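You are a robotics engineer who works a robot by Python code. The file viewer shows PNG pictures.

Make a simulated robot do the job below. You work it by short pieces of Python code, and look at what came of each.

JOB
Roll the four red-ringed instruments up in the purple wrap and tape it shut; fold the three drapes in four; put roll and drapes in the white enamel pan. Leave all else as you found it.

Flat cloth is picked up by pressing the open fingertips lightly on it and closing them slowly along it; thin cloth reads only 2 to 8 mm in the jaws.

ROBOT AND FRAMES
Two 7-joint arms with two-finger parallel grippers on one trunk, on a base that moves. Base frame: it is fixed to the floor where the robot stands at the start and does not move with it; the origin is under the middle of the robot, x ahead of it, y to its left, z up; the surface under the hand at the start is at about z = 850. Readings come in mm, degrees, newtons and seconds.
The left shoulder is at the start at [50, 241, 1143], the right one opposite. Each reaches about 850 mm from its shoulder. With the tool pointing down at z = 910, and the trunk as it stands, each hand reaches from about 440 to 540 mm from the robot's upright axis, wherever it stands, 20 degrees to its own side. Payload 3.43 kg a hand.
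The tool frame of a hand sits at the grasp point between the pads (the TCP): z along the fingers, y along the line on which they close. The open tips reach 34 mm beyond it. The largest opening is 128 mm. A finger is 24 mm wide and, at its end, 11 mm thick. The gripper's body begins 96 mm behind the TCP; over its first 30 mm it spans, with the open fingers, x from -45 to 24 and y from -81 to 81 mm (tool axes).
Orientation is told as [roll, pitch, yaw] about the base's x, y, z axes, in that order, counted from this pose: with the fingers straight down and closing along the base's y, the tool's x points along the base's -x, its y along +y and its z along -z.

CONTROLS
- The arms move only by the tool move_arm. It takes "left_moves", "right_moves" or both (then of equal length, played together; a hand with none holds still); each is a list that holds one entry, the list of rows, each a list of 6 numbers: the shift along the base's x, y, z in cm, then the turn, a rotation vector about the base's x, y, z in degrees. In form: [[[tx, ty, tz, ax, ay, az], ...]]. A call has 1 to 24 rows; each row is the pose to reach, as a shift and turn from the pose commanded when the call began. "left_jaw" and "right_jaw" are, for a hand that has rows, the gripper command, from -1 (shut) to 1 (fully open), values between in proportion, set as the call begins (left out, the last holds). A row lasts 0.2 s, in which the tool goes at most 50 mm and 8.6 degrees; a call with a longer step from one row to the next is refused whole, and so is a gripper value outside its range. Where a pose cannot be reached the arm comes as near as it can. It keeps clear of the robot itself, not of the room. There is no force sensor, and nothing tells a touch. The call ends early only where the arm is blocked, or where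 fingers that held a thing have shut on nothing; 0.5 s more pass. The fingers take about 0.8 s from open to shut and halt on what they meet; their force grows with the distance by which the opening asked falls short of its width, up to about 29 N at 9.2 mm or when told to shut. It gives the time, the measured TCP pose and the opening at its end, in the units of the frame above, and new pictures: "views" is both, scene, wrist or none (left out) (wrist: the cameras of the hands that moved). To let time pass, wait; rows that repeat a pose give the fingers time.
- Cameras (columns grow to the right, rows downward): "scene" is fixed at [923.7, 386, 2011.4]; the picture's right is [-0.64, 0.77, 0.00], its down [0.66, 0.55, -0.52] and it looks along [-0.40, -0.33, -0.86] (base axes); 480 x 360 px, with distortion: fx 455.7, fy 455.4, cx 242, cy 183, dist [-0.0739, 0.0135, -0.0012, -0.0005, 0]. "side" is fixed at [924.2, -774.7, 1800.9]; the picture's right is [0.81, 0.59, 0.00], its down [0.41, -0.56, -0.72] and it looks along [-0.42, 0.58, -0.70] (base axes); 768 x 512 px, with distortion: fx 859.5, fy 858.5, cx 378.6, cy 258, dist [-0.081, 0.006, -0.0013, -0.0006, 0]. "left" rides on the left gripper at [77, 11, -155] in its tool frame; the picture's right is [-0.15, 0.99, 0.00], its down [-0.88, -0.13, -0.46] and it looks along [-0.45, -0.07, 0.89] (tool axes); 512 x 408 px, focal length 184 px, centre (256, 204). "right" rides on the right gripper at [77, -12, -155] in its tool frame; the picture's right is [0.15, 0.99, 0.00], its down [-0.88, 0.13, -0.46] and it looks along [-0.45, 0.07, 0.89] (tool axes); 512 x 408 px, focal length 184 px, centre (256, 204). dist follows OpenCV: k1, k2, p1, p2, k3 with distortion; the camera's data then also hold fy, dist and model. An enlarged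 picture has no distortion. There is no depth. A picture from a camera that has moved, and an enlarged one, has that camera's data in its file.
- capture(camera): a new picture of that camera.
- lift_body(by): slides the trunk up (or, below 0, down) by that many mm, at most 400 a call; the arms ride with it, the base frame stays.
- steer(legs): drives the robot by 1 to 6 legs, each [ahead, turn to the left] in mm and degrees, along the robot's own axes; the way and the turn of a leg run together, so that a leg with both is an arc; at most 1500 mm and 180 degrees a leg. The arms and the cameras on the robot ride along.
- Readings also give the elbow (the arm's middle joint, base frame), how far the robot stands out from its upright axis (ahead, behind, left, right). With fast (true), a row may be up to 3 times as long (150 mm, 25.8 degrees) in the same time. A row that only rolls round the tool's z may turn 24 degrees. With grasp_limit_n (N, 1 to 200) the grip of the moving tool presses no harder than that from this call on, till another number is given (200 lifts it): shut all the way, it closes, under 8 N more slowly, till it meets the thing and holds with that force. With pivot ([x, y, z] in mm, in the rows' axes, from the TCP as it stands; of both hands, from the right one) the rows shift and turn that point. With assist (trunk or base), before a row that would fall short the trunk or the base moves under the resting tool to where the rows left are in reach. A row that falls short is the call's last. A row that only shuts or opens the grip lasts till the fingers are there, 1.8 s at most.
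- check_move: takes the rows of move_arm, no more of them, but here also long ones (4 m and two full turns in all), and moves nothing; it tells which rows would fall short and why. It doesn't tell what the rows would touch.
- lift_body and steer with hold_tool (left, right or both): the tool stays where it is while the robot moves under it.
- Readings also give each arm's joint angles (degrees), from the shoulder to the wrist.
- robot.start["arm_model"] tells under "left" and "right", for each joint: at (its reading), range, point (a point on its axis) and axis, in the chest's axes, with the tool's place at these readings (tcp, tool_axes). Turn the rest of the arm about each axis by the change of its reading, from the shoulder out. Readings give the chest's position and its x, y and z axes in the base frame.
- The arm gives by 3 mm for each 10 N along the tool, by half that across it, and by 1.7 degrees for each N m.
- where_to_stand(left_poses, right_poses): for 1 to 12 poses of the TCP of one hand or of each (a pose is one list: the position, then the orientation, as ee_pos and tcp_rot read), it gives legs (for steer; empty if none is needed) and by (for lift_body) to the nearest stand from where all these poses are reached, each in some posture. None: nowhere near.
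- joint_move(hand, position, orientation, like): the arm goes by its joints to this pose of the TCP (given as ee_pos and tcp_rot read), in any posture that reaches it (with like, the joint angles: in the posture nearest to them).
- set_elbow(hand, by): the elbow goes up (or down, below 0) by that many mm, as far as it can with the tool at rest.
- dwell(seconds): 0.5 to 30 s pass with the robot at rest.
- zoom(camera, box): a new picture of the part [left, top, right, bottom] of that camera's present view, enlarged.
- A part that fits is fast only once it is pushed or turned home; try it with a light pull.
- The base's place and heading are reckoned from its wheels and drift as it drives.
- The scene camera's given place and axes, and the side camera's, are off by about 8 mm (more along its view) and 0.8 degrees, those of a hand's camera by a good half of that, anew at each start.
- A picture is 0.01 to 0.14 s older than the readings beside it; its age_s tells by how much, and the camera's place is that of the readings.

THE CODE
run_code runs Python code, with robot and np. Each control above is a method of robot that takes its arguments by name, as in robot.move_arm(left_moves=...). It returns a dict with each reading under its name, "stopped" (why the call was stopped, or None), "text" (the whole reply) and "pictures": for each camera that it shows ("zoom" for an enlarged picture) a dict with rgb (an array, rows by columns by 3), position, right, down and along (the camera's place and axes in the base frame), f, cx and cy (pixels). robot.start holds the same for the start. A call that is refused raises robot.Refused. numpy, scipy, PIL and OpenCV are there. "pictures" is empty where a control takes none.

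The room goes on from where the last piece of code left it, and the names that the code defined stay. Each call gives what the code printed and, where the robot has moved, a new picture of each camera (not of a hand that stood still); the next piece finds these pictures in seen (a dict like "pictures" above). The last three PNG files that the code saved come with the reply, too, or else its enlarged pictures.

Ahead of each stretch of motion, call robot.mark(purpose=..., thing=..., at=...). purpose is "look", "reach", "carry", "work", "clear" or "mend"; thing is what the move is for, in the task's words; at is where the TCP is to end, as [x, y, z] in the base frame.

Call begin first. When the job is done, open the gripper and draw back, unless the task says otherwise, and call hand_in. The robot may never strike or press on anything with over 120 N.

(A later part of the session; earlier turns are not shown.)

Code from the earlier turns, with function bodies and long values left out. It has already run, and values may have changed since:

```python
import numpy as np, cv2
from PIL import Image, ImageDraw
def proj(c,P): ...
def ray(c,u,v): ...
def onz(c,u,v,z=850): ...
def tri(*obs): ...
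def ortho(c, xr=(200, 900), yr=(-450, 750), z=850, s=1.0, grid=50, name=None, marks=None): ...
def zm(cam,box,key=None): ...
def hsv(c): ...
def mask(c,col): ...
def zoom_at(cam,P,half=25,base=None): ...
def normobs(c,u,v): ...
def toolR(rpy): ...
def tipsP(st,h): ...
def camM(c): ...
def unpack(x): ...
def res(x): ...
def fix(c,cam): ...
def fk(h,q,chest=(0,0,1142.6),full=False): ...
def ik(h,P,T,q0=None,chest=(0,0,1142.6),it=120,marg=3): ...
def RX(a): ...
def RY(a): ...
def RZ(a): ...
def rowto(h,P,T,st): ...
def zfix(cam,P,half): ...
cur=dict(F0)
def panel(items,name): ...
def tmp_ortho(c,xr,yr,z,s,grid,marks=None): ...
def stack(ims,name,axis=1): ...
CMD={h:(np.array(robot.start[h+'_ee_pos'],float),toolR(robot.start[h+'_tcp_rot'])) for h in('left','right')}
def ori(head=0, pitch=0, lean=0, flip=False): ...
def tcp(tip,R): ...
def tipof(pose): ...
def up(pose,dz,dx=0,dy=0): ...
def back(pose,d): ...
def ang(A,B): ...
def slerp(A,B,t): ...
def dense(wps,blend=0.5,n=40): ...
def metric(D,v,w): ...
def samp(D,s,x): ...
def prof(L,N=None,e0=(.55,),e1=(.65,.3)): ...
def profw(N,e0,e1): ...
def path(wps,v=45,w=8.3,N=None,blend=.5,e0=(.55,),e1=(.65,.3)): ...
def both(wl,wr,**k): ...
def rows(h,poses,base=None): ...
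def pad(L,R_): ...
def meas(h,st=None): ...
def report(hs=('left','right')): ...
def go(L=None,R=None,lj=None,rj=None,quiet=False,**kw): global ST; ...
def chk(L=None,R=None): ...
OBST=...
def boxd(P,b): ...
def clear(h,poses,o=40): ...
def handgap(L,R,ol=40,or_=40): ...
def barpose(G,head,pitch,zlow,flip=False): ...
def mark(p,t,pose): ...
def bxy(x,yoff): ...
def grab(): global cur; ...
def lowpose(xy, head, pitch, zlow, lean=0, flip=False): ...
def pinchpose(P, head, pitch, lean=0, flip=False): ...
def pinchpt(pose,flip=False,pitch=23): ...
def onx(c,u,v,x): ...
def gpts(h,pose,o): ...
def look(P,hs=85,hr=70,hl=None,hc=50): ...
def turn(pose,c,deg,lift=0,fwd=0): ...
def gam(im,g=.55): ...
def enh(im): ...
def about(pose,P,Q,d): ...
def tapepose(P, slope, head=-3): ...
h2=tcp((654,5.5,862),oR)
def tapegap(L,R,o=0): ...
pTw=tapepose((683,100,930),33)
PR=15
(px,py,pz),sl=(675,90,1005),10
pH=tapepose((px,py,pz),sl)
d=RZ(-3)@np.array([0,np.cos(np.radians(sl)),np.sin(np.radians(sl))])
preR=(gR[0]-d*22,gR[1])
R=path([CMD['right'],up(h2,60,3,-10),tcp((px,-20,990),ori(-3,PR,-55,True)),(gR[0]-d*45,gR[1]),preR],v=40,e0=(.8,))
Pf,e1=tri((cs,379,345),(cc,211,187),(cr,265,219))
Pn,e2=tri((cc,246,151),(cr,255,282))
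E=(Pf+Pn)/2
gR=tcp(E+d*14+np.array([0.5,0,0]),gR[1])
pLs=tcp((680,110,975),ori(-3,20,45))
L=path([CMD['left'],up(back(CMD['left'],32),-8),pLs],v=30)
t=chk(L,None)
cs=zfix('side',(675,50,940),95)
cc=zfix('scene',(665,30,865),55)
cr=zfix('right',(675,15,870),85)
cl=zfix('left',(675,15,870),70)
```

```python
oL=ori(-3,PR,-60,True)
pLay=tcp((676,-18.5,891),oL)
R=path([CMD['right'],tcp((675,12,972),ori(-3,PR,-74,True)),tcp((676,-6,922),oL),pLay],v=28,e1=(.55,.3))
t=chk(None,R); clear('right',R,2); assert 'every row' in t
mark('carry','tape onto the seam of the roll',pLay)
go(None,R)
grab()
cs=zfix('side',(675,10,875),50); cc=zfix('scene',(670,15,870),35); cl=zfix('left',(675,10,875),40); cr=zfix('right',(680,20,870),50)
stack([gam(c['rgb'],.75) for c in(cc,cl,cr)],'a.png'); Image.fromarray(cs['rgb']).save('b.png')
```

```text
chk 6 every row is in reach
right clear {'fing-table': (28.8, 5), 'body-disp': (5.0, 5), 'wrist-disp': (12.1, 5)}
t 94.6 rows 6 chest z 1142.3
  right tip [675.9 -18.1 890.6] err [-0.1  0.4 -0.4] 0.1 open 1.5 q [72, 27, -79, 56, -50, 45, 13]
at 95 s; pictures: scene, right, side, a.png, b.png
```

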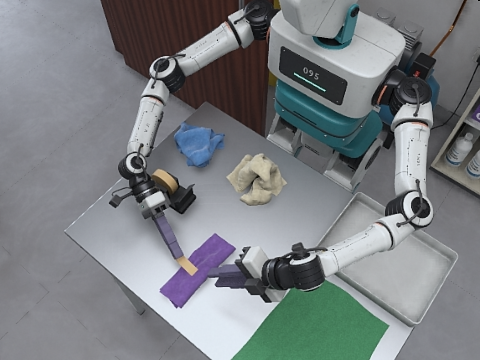

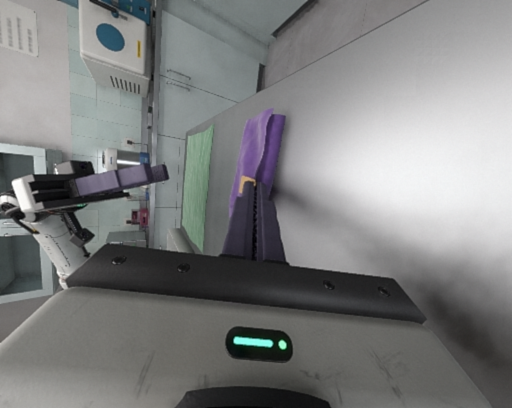

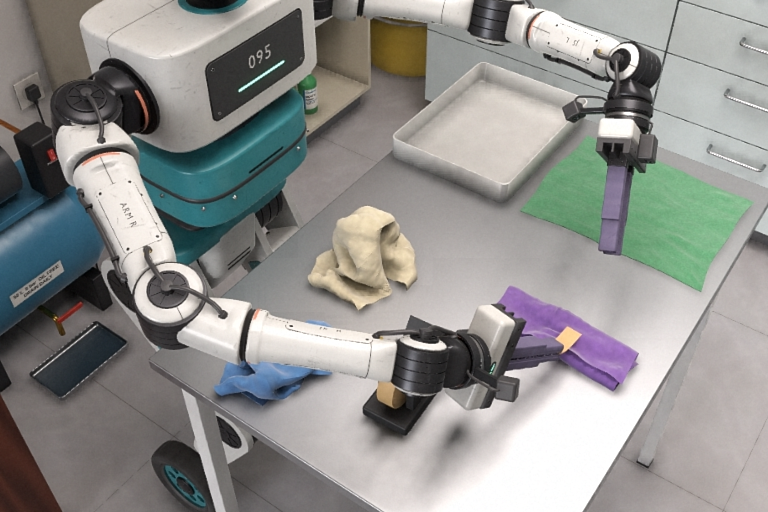

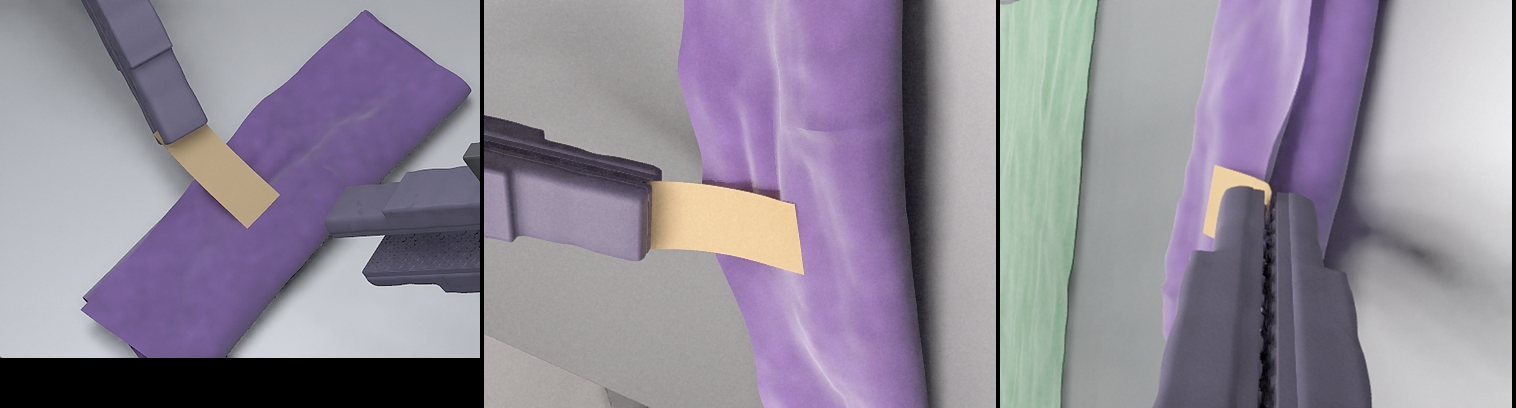

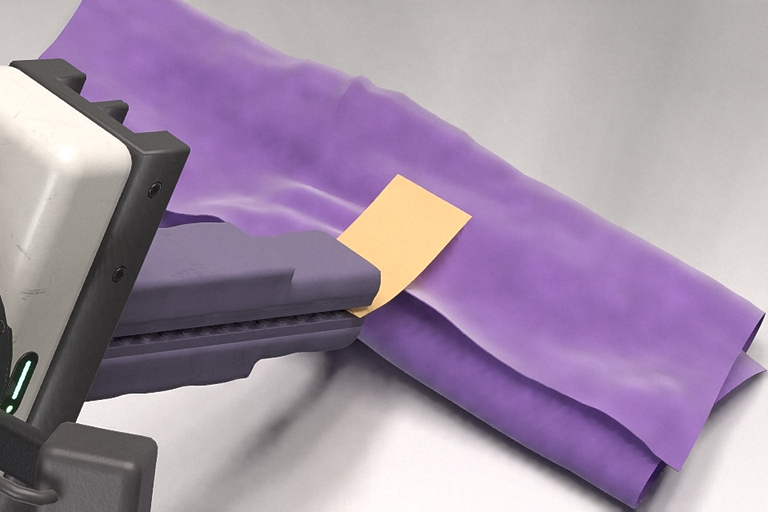

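```python
a,_=tri((cs,398,174),(cc,279,195),(cl,312,204)); b,_=tri((cs,472,216),(cc,247,228),(cl,319,274)); s,e=tri((cs,405,289),(cc,197,181),(cl,236,252))
print(a,b,s,e,'on flap',np.linalg.norm(b-s))
oP=ori(-3,20,2)
pPr=tcp((686.5,18,869.0),oP)
F=gpts('left',pPr,0)['fing']; print('lowest',F[np.argmin(F[:,2])])
L=path([CMD['left'],tcp((686,45,935),ori(-3,20,12)),up(pPr,25,0,1),pPr],v=35,e1=(.4,.2))
t=chk(L,None); handgap(L,[CMD['right']],0,2)
```

```text
[666.2  37.7 879. ] [689.7  36.2 878.6] [687.7  -0.  880.8] [1.3 0.9 2.2] on flap 36.32189422373233
lowest [675.80699077  29.42535004 864.51436401]
chk 8 every row is in reach
handgap (np.float64(13.8), 7, 'fing', 'fing')
at 95 s; pictures: scene, side
```

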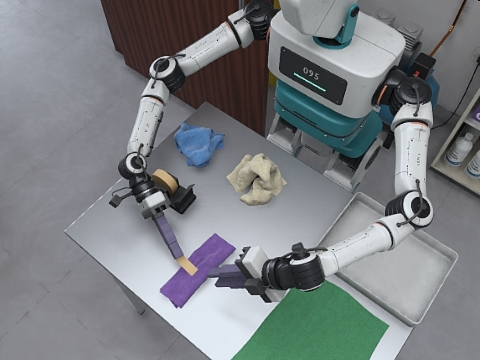

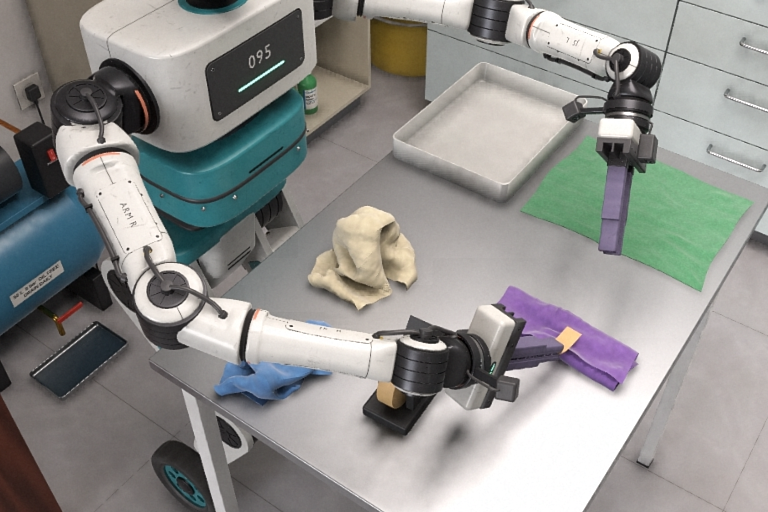

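```python
mark('work','press the tape onto the outer flap',pPr)
go(L+[pPr,pPr],None,lj=0)
grab()
cs=zfix('side',(675,10,875),50); cc=zfix('scene',(670,15,870),35); cl=zfix('left',(675,10,870),45); cr=zfix('right',(680,20,870),50)
stack([gam(c['rgb'],.75) for c in(cc,cl,cr)],'a.png'); Image.fromarray(cs['rgb']).save('b.png')
```

```text
t 96.7 rows 10 chest z 1142.3
  left tip [686.5  18.3 868.9] err [-0.   0.4 -0.1] 0.2 open 0.0 q [89, 0, -92, 42, -101, 71, -138]
at 97 s; pictures: scene, left, side, a.png, b.png
```

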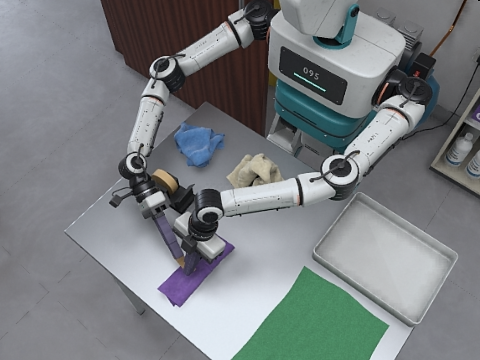

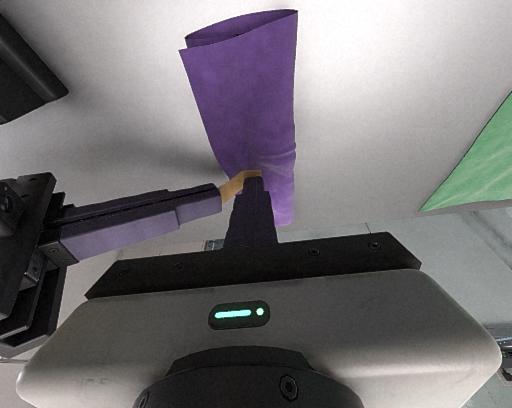

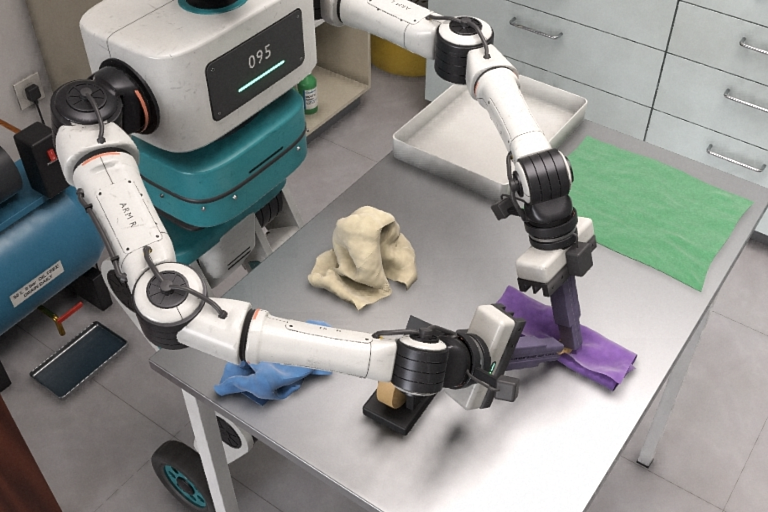

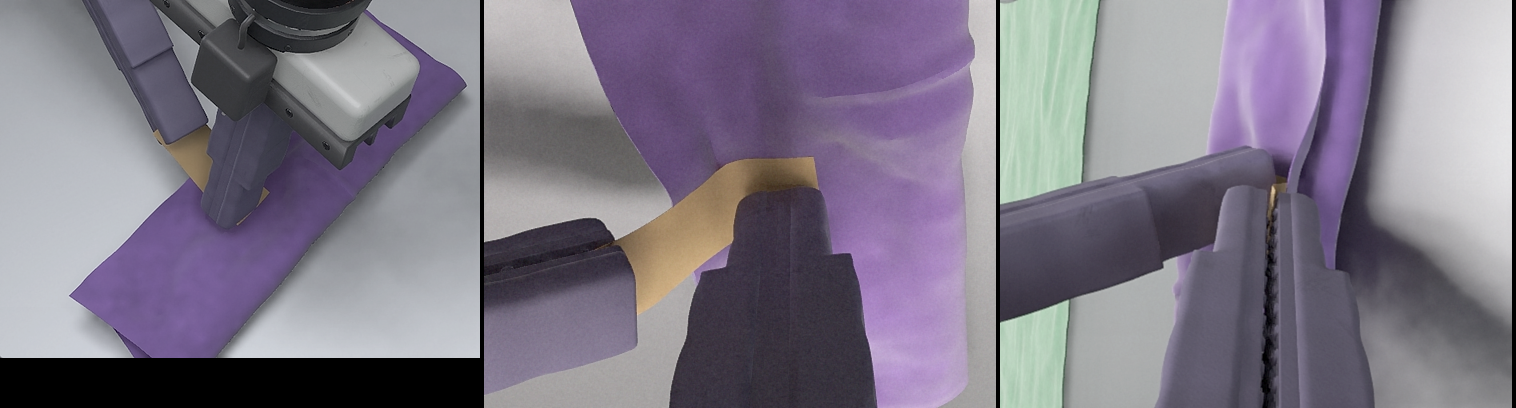

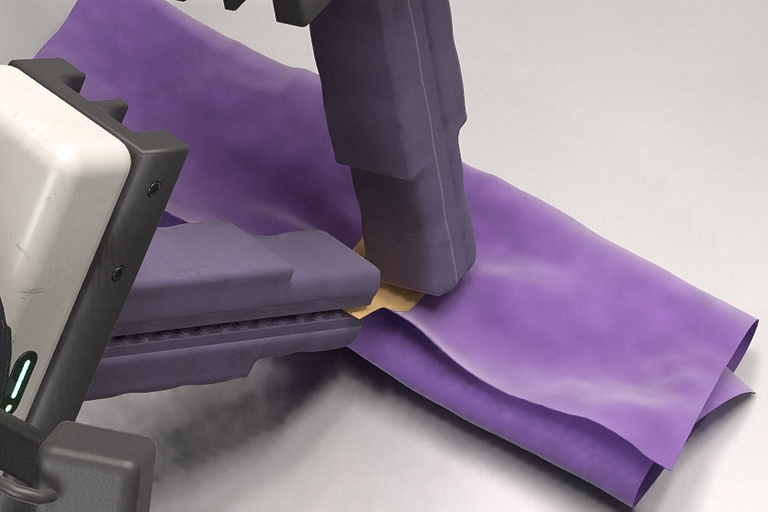

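```python
pPr2=up(pPr,-3)
go([pPr2,pPr2,pPr2],None)
grab()
cs=zfix('side',(675,10,875),40); cl=zfix('left',(675,10,870),45)
stack([gam(c['rgb'],.75) for c in(cl,cs)],'a.png')
```

```text
t 97.7 rows 3 chest z 1142.3
  left tip [686.4  17.9 867.9] err [-0.1  0.1  1.9] 0.4 open 0.0 q [88, 0, -92, 42, -101, 71, -138]
at 98 s; pictures: scene, side, a.png
```

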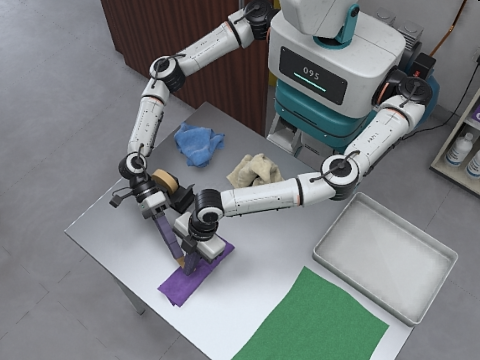

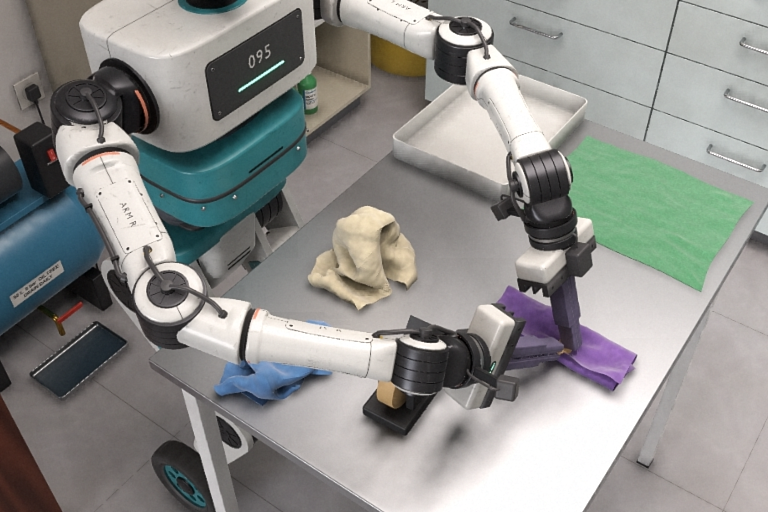

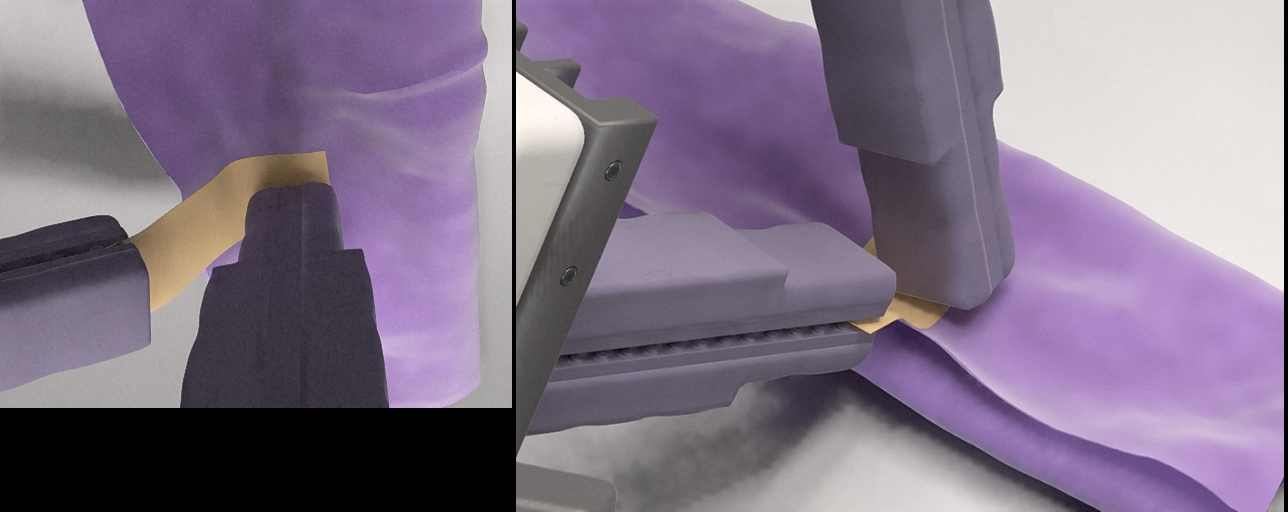

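```python
mark('work','light pull on the tape',up(pLay,0,0,-8))
go([up(pPr2,8),up(pPr2,26,-6,4)],None,quiet=True)
pG0=lowpose((634,33),-4,25,892)
L=path([CMD['left'],up(pG0,4,15,0),pG0],N=4)
R=[up(pLay,-0.5*k,0,-2.2*k) for k in(1,2,3,4)]
t=chk(L,R); handgap(L,R,82,2); clear('right',R,2); assert 'every row' in t
go(L,R,lj=82)
grab()
cs=zfix('side',(670,15,875),55); cc=zfix('scene',(670,15,870),38); cl=zfix('left',(660,25,870),70); cr=zfix('right',(680,20,870),50)
stack([gam(c['rgb'],.75) for c in(cc,cl,cr)],'a.png'); Image.fromarray(cs['rgb']).save('b.png')
```

```text
chk 4 every row is in reach
handgap (np.float64(2.1), 0, 'fing', 'fing')
right clear {'fing-table': (26.8, 3), 'body-disp': (4.1, 3), 'wrist-disp': (10.3, 3)}
t 99.8 rows 4 chest z 1142.3
  left tip [643.6  32.6 897. ] err [ 0.6  0.3 -0.1] 0.1 open 81.8 q [93, 12, -95, 71, -107, 73, -122]
  right tip [676.  -27.8 889.3] err [-0.1 -0.5  0.3] 0.2 open 1.5 q [72, 28, -78, 56, -50, 46, 12]
at 100 s; pictures: scene, right, left, side, a.png, b.png
```

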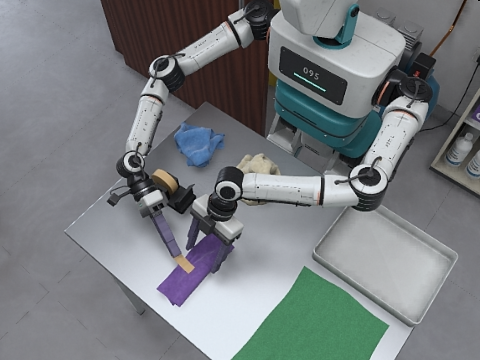

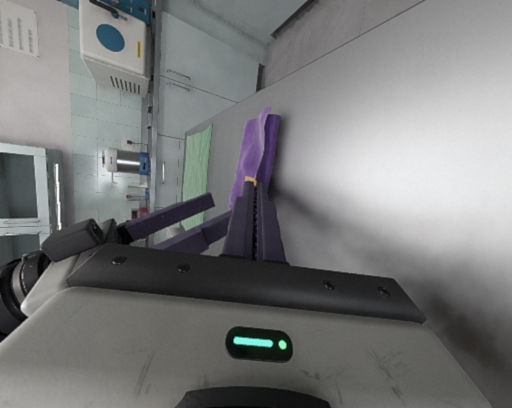

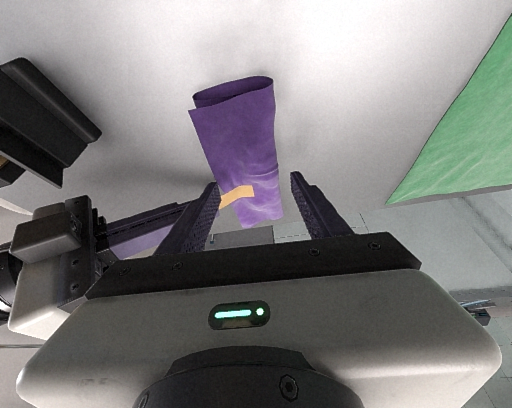

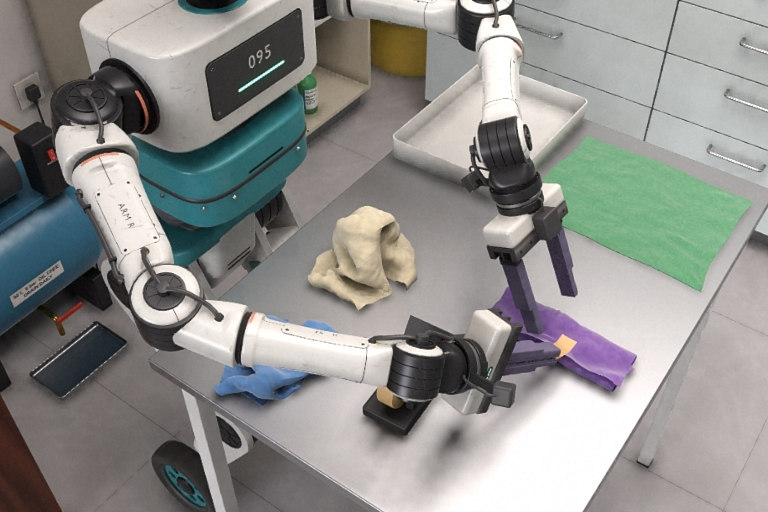

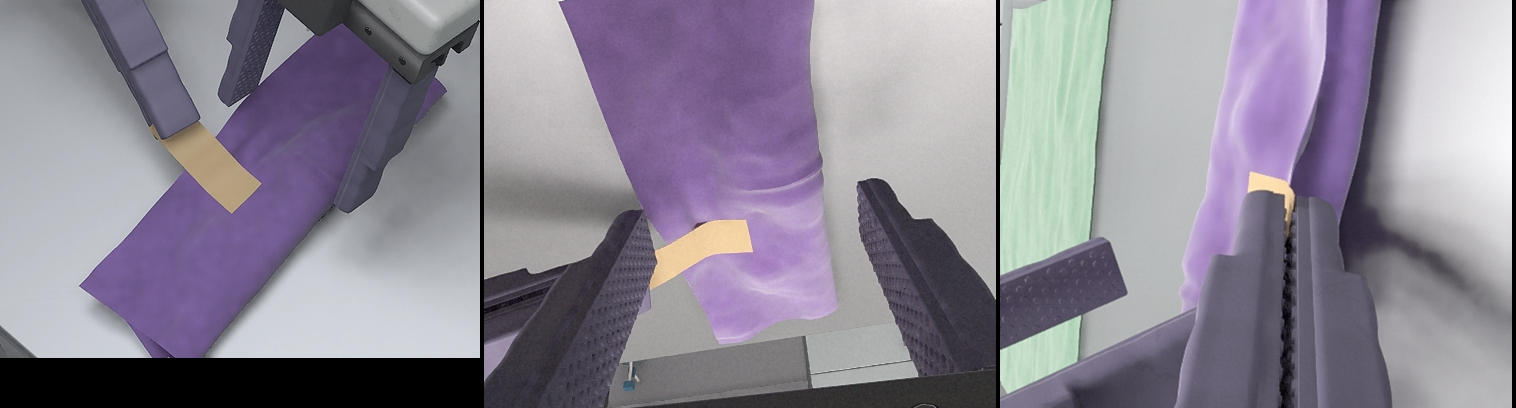

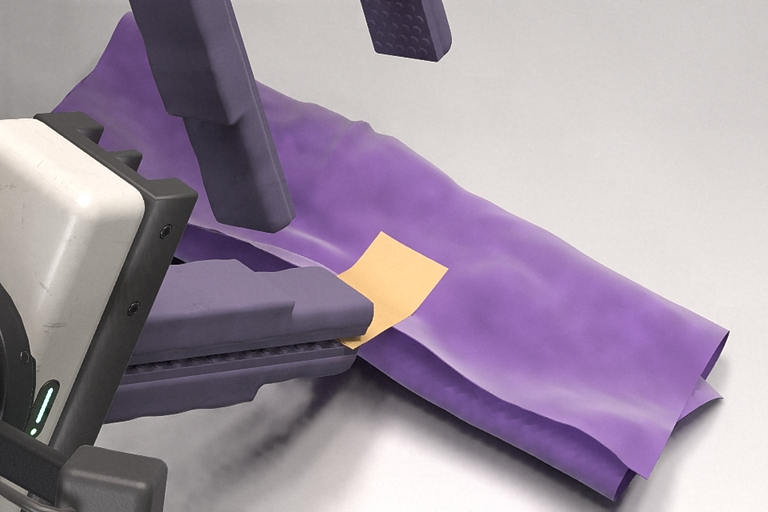

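```python
a,_=tri((cs,381,231),(cc,261,184),(cl,746-484,220)); b,_=tri((cs,448,268),(cc,232,212),(cl,752-484,252)); s,e=tri((cs,393,326),(cc,188,173))
print(a,b,s,e,'on flap',np.linalg.norm(b-s))
stack([gam(tmp_ortho(c,(540,790),(-40,110),z,2.6,20),.7) for c,z in((zfix('scene',(665,30,865),55),852),(zfix('side',(665,20,865),75),852),(zfix('left',(630,25,865),110),852))],'pair.png'); print(cl['position'])
```

```text
[665.3  25.2 873.4] [688.3  23.5 873.3] [686.8 -10.4 877.3] [0.3 0.3] on flap 34.16811379049186
[ 492.63764376   55.91365446 1040.53350653]
at 100 s; pictures: _t.png, pair.png
```

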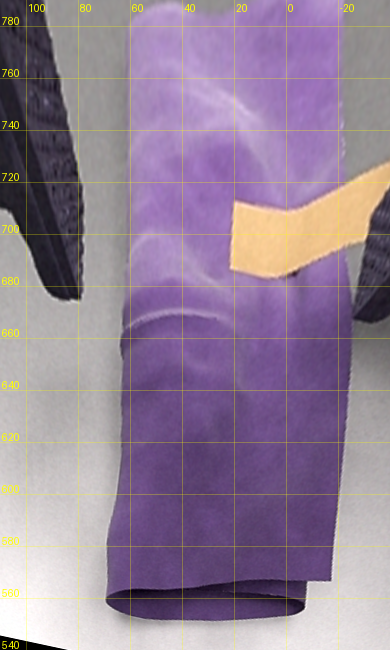

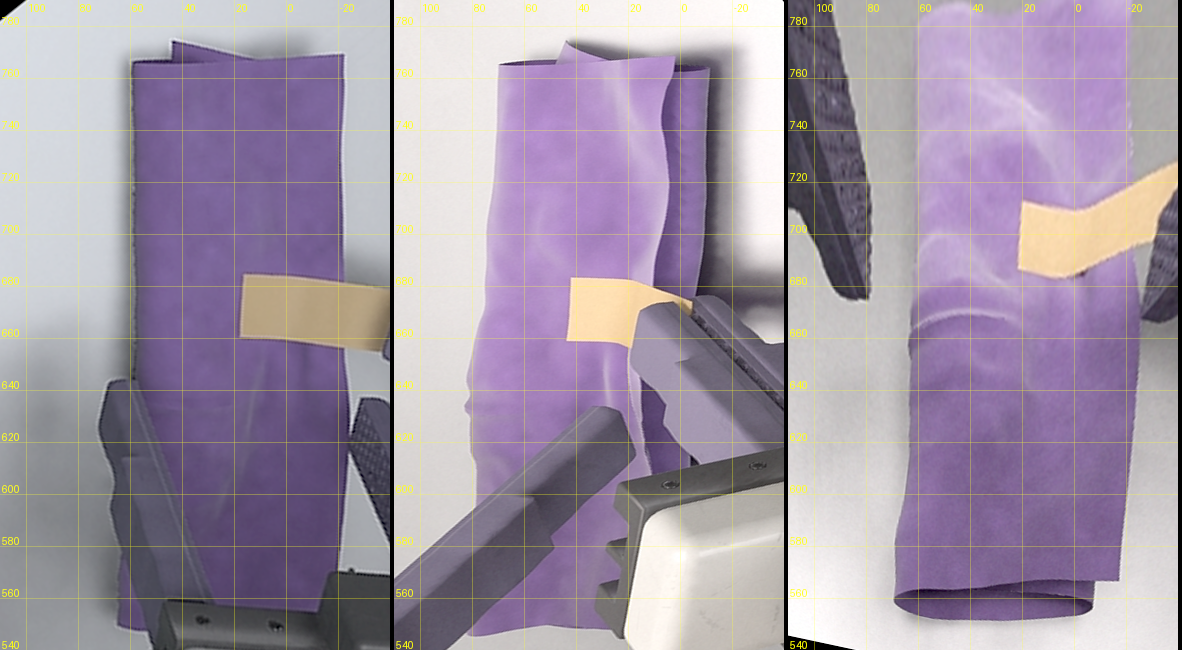

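```python
p0=CMD['right']
mark('clear','tape',back(p0,30))
go(rj=12,quiet=True)
pRh=tcp((640,-130,1010),ori(-3,8,-25,True))
R=path([p0,up(back(p0,26),6,6,0),tcp((680,-95,955),ori(-3,13,-45,True)),pRh],v=40)
pG=lowpose((637,30.5),-3,25,851.6)
Lm=path([CMD['left'],up(pG,25,0,1),pG],v=22,e1=(.5,.3))
L=[CMD['left']]*3+Lm
t=chk(L,R); handgap(L,R,78,12); clear('right',R,12); assert 'every row' in t
```

```text
chk 7 every row is in reach
handgap (np.float64(21.6), 0, 'fing', 'fing')
right clear {'body-disp': (10.2, 0), 'wrist-disp': (21.0, 0)}
at 101 s; pictures: scene, right, side
```

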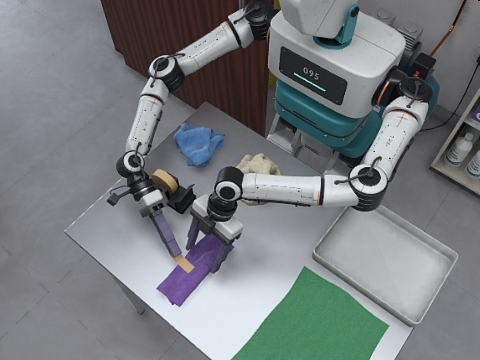

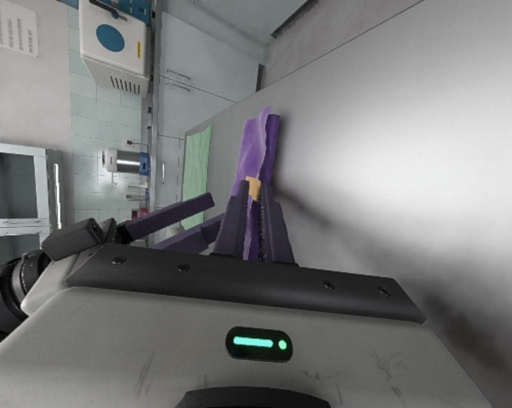

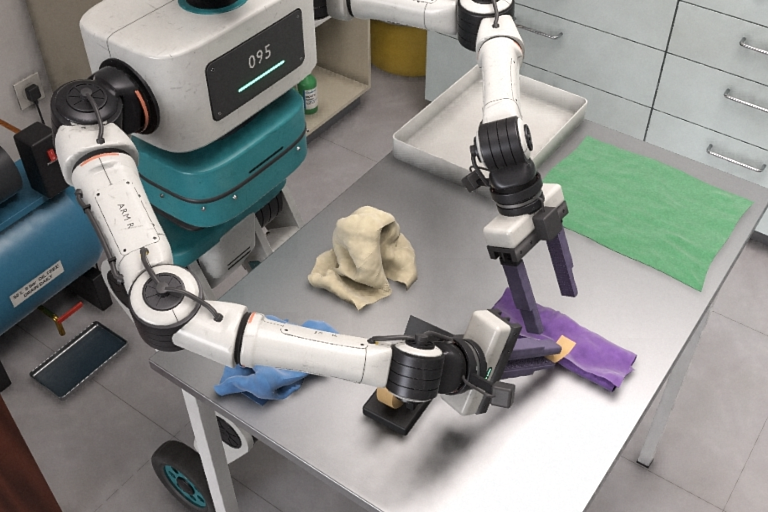

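```python
mark('reach','the roll',pG)
go(L,R,lj=76)
grab()
cs=zfix('side',(660,15,870),60); cc=zfix('scene',(670,15,870),38); cl=zfix('left',(650,25,865),80); cr=zfix('right',(665,10,865),40)
stack([gam(c['rgb'],.75) for c in(cc,cl,cr)],'a.png'); Image.fromarray(cs['rgb']).save('b.png')
```

```text
t 102.5 rows 7 chest z 1142.2
  left tip [646.2  29.5 856.5] err [ 0.2 -0.4 -0.2] 0.3 open 75.5 q [89, 11, -97, 69, -110, 70, -120]
  right tip [ 640.  -130.8 1010.2] err [-0.1 -0.7  0.2] 0.2 open 11.5 q [103, 28, -94, 56, -65, 78, 33]
at 103 s; pictures: scene, right, left, side, a.png, b.png
```

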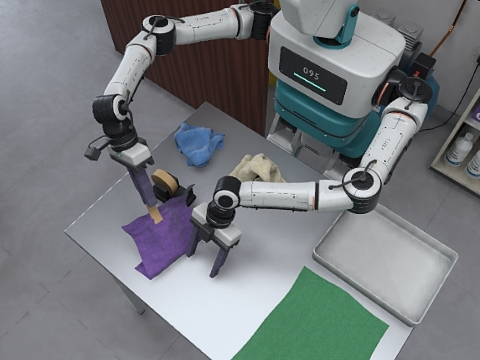

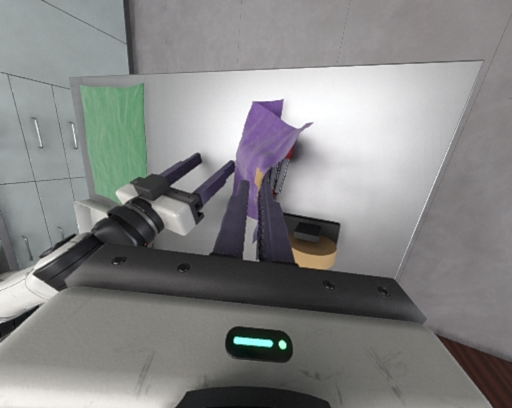

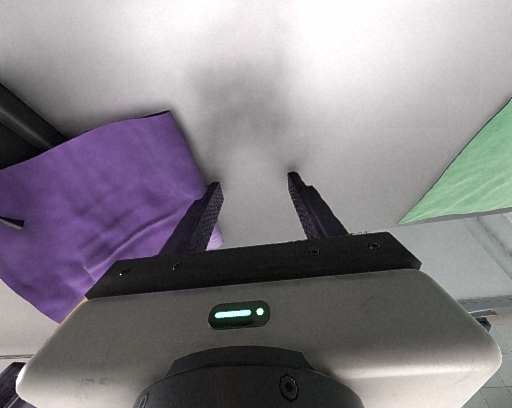

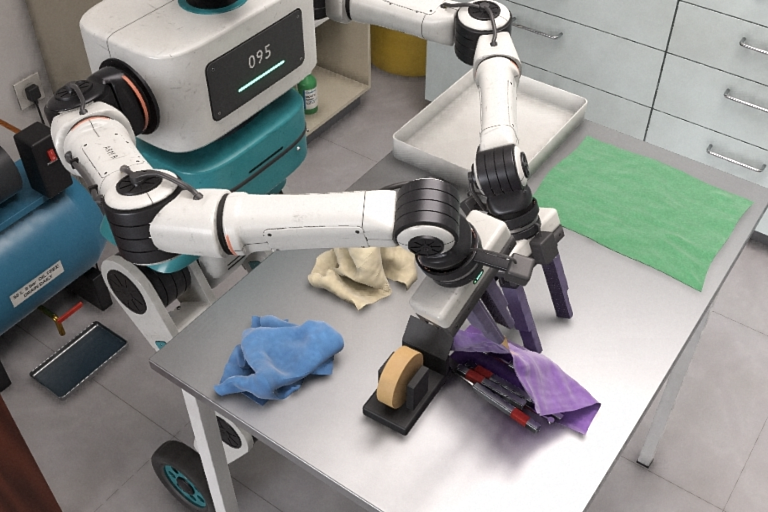

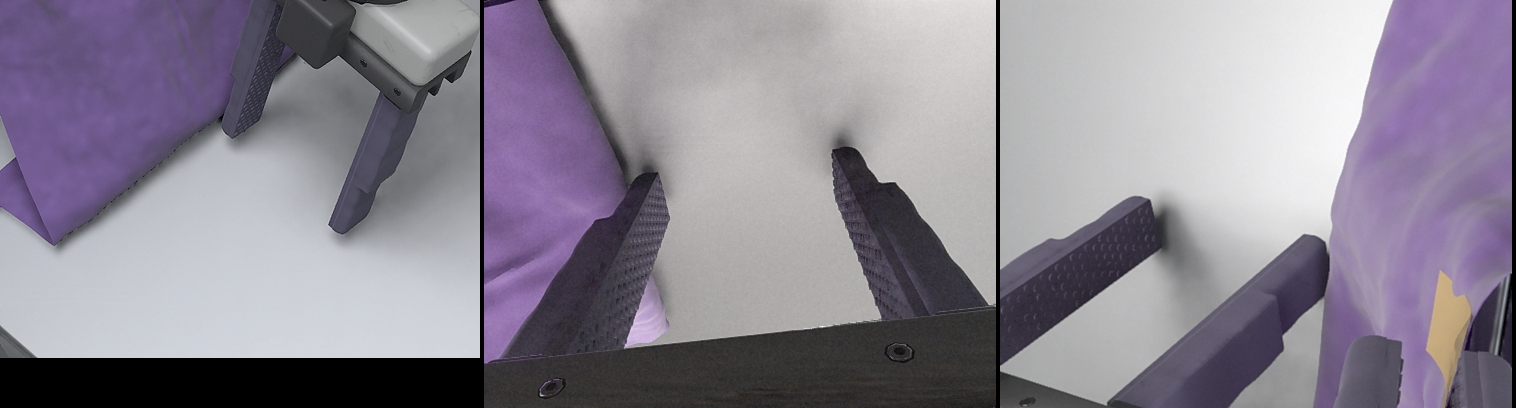

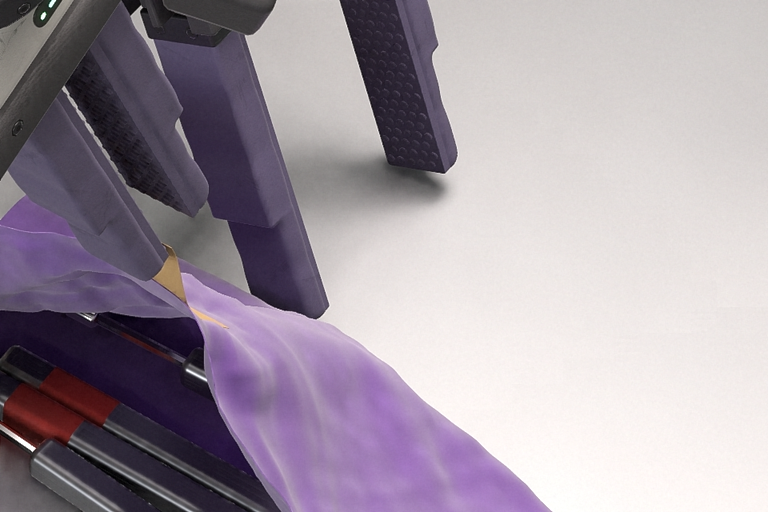

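```python
cs=zfix('side',(665,-90,890),85); cc=zfix('scene',(660,-90,900),60); cr=fix(zm('right',[196,90,356,250]),'right'); cl=fix(zm('left',[0,80,260,330]),'left')
Image.fromarray(gam(cs['rgb'],.7)).save('a.png')
stack([gam(np.array(Image.fromarray(c['rgb']).resize((c['rgb'].shape[1]*3//2,c['rgb'].shape[0]*3//2),Image.LANCZOS)),.65) for c in(cc,cr)],'b.png')
stack([gam(tmp_ortho(c,(520,820),(-220,40),857,2.2,20),.7) for c in(cs,cr,cc)],'pair.png')
```

```text
at 103 s; pictures: b.png, _t.png, pair.png
```

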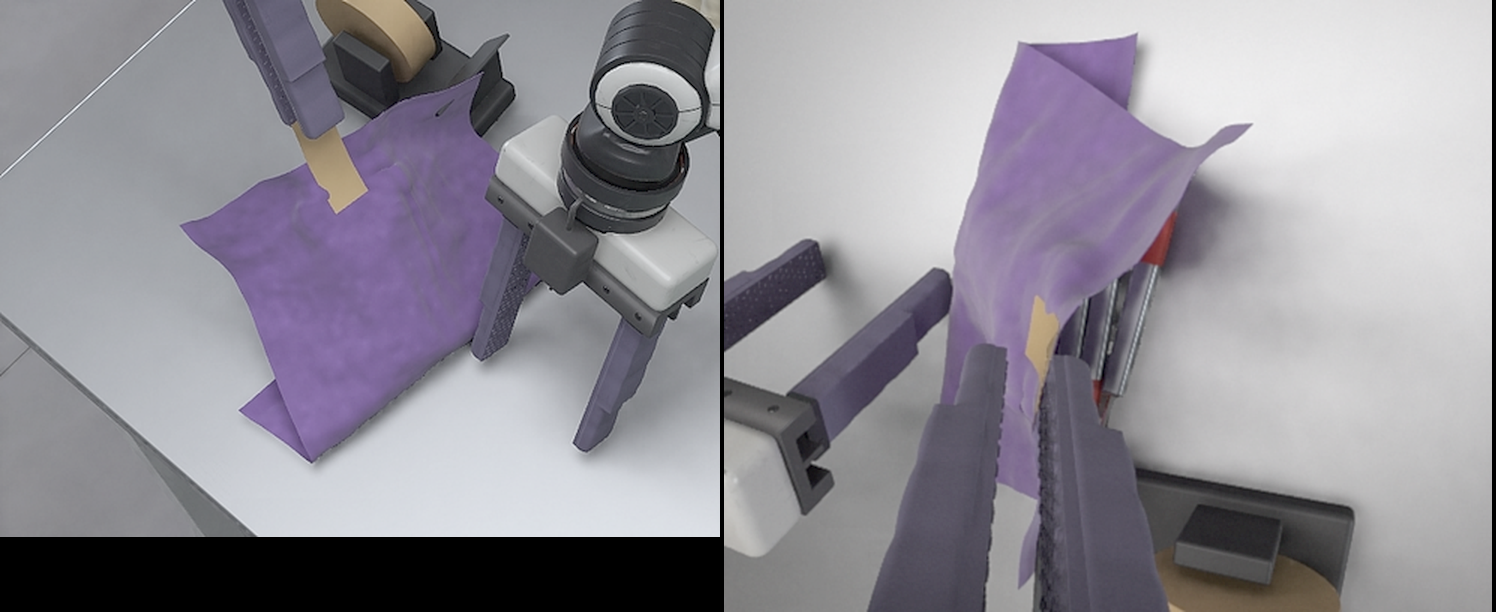

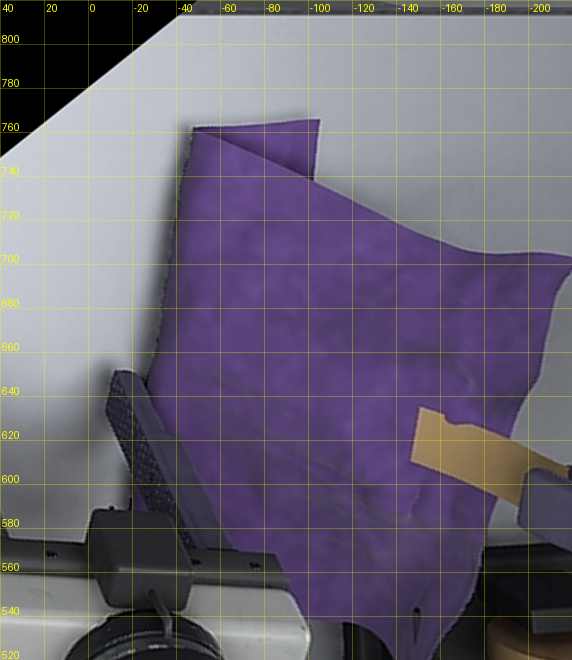

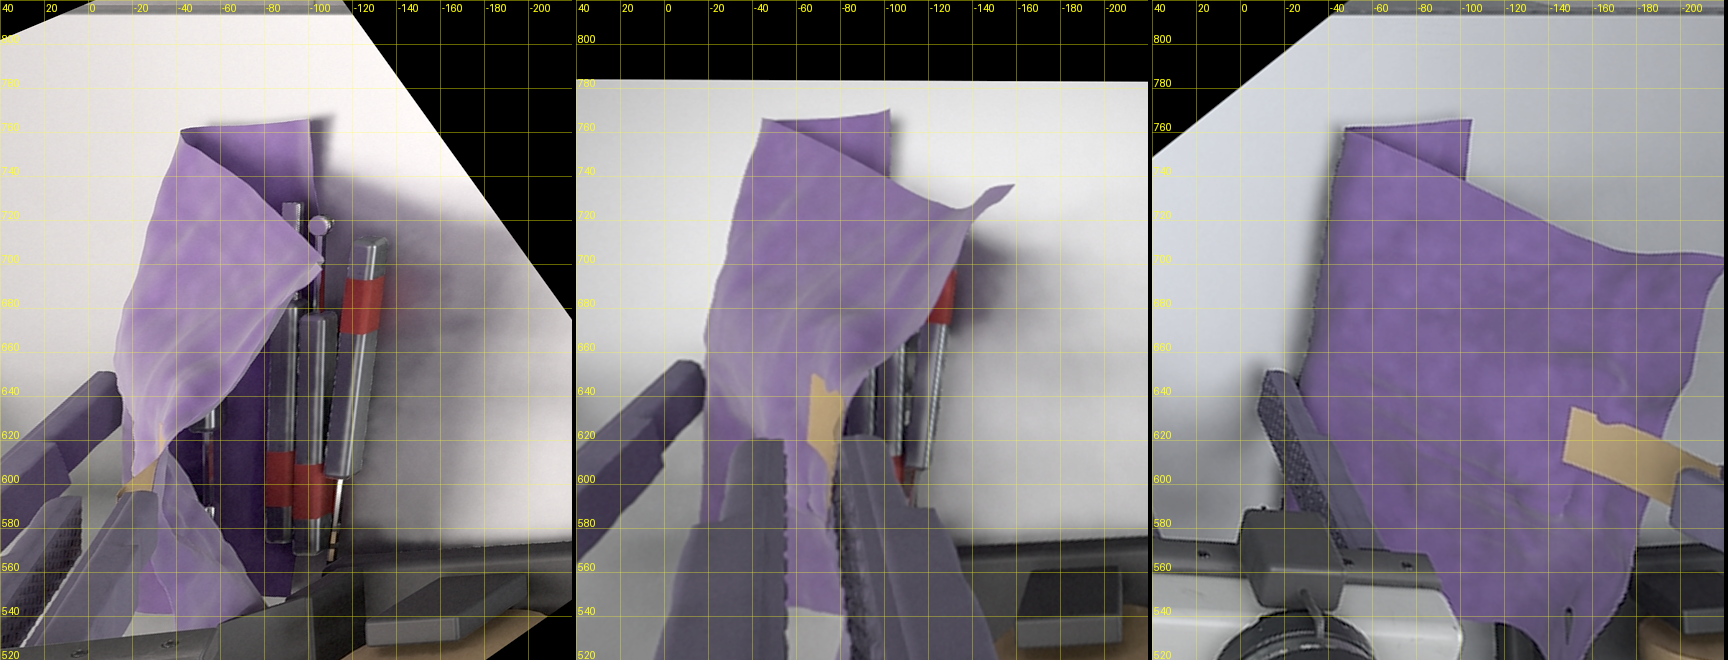

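```python
grab()
for k in cur: print(k, cur[k]['rgb'].shape)
from PIL import Image
Image.fromarray(cur['side']['rgb']).save('s1.png')
Image.fromarray(cur['scene']['rgb']).resize((960,720),Image.LANCZOS).save('s2.png')
stack([cur['left']['rgb'],cur['right']['rgb']],'s3.png',1)
report()
```

```text
side (512, 768, 3)
scene (360, 480, 3)
left (408, 512, 3)
right (408, 512, 3)
  left tip [646.2  29.5 856.5] err [ 0.2 -0.4 -0.2] 0.3 open 75.5 q [89, 11, -97, 69, -110, 70, -120]
  right tip [ 640.  -130.8 1010.2] err [-0.1 -0.7  0.2] 0.2 open 11.5 q [103, 28, -94, 56, -65, 78, 33]
at 103 s; pictures: s1.png, s2.png, s3.png
```

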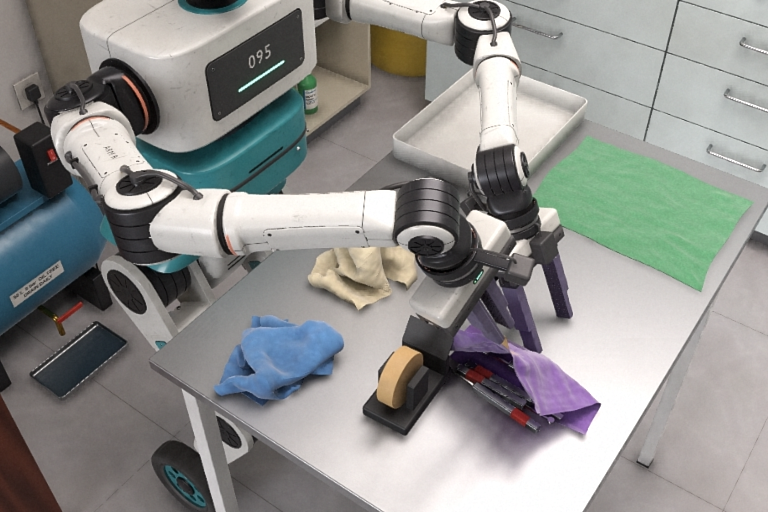

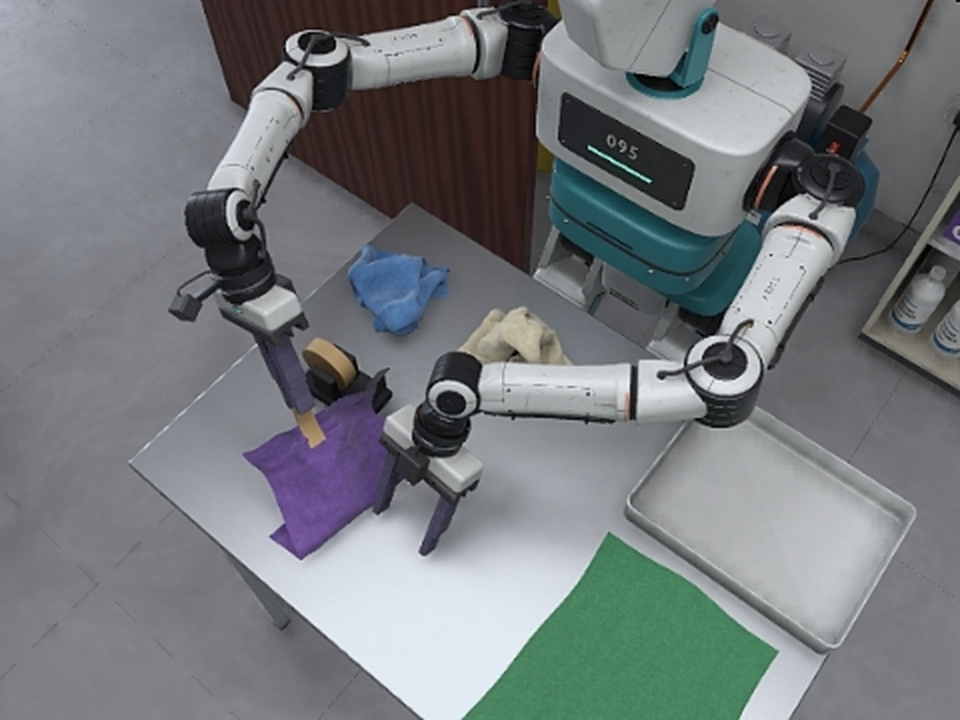

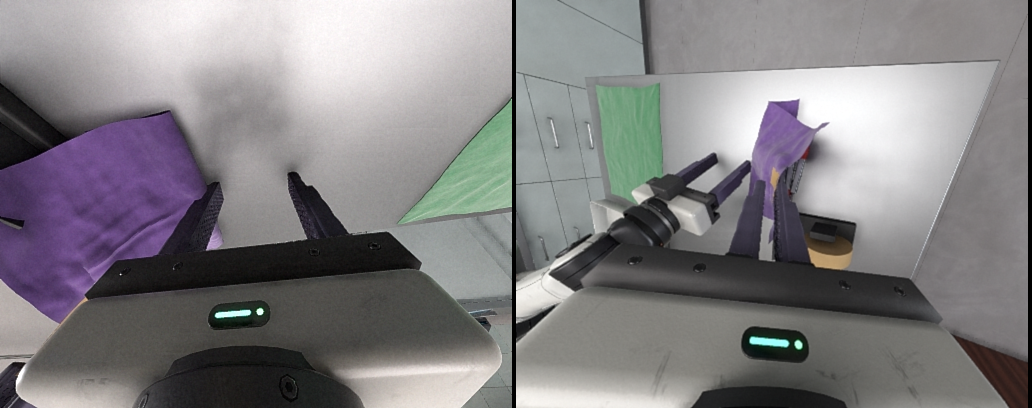

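```python
P=(650,-80,900)
a=zfix('side',P,85); b=zfix('scene',P,65); r_=zfix('right',(650,-100,930),90)
Image.fromarray(gam(a['rgb'],0.8) if True else a['rgb']).save('a.png'); Image.fromarray(b['rgb']).save('b.png'); Image.fromarray(r_['rgb']).save('c.png')
print(OBST)
```

```text
{'disp': ((495, 572), (-242, -115), (850, 950)), 'pan': ((205, 442), (238, 566), (850, 902))}
at 103 s; pictures: a.png, b.png, c.png
```

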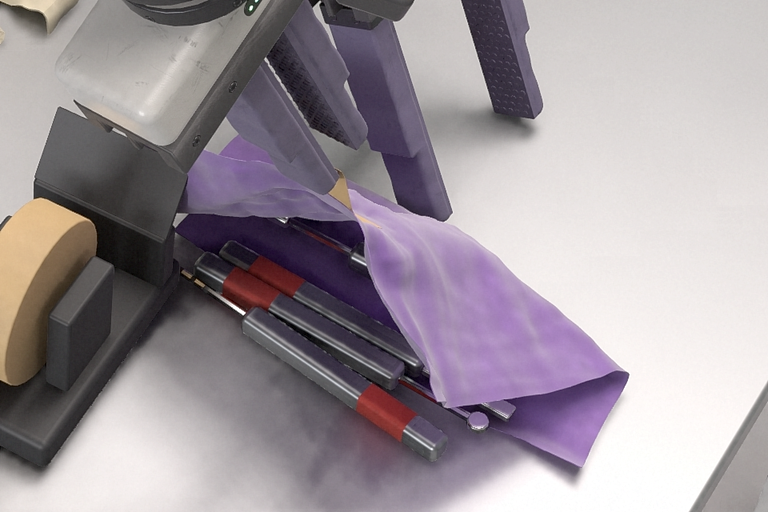

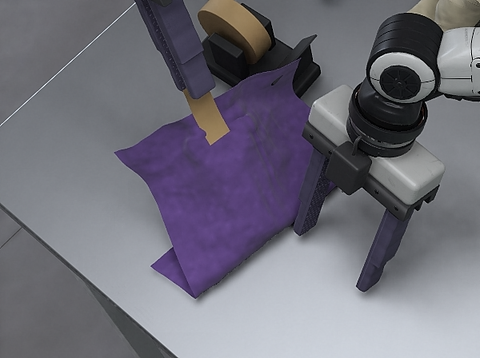

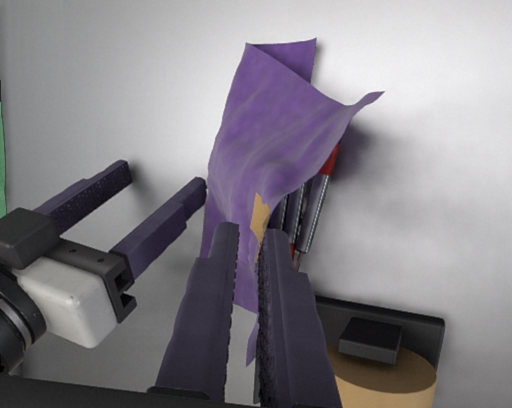

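```python
L0=CMD['left']; R0_=CMD['right']
Lw=back(pinchpose((614,8,996),0,50),75)
print(tipof(Lw))
wl=[L0,tcp((628,60,895),ori(-2,28)),tcp((570,58,1015),ori(0,44)),Lw]
Rc=tcp((652,-4,1036),ori(0,6,0,True))
wr=[R0_,tcp((644,-105,1026),ori(-2,8,-20,True)),tcp((650,-50,1038),ori(-1,7,-8,True)),Rc]
L,R=both(wl,wr,v=28,w=6)
chk(L,R); handgap(L,R,55,12); clear('left',L,60); clear('right',R,12)
handgap([pinchpose((614,0,996),0,50)],[Rc],50,12)
for p,q_ in zip(L,R): print(tipof(p).round(),tipof(q_).round())
```

```text
[ 561.68896764    8.         1050.33742627]
chk 11 right hand would fall short: row 8, 9, 10, 11 (row 8: the arm is stretched; short by 13.0 mm and 2.0 degrees; no clear posture reaches the last pose from here; it does with the base 200.0 mm ahead and 0.0 to the left; it does with the tool turned by [21.0, -21.0, 2.0] degrees about the base axes; with assist the robot looks for a place from which the rows are in reach)
handgap (np.float64(65.1), 8, 'fing', 'fing')
left clear {'fing-table': (11.3, 0)}
right clear {}
handgap (np.float64(26.8), 0, 'fing', 'fing')
[641.  38. 867.] [ 641. -124. 1014.]
[632.  52. 886.] [ 643. -112. 1021.]
[622.  59. 908.] [ 645.  -99. 1027.]
[611.  59. 930.] [ 646.  -86. 1030.]
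[600.  59. 953.] [ 648.  -72. 1033.]
[589.  59. 976.] [ 649.  -59. 1035.]
[578.  57. 999.] [ 650.  -45. 1037.]
[ 570.   47. 1020.] [ 651.  -31. 1037.]
[ 565.   28. 1036.] [ 651.  -17. 1037.]
[ 563.   14. 1046.] [ 652.   -8. 1036.]
[ 562.    8. 1050.] [ 652.   -4. 1036.]
at 103 s; pictures: scene, side
```

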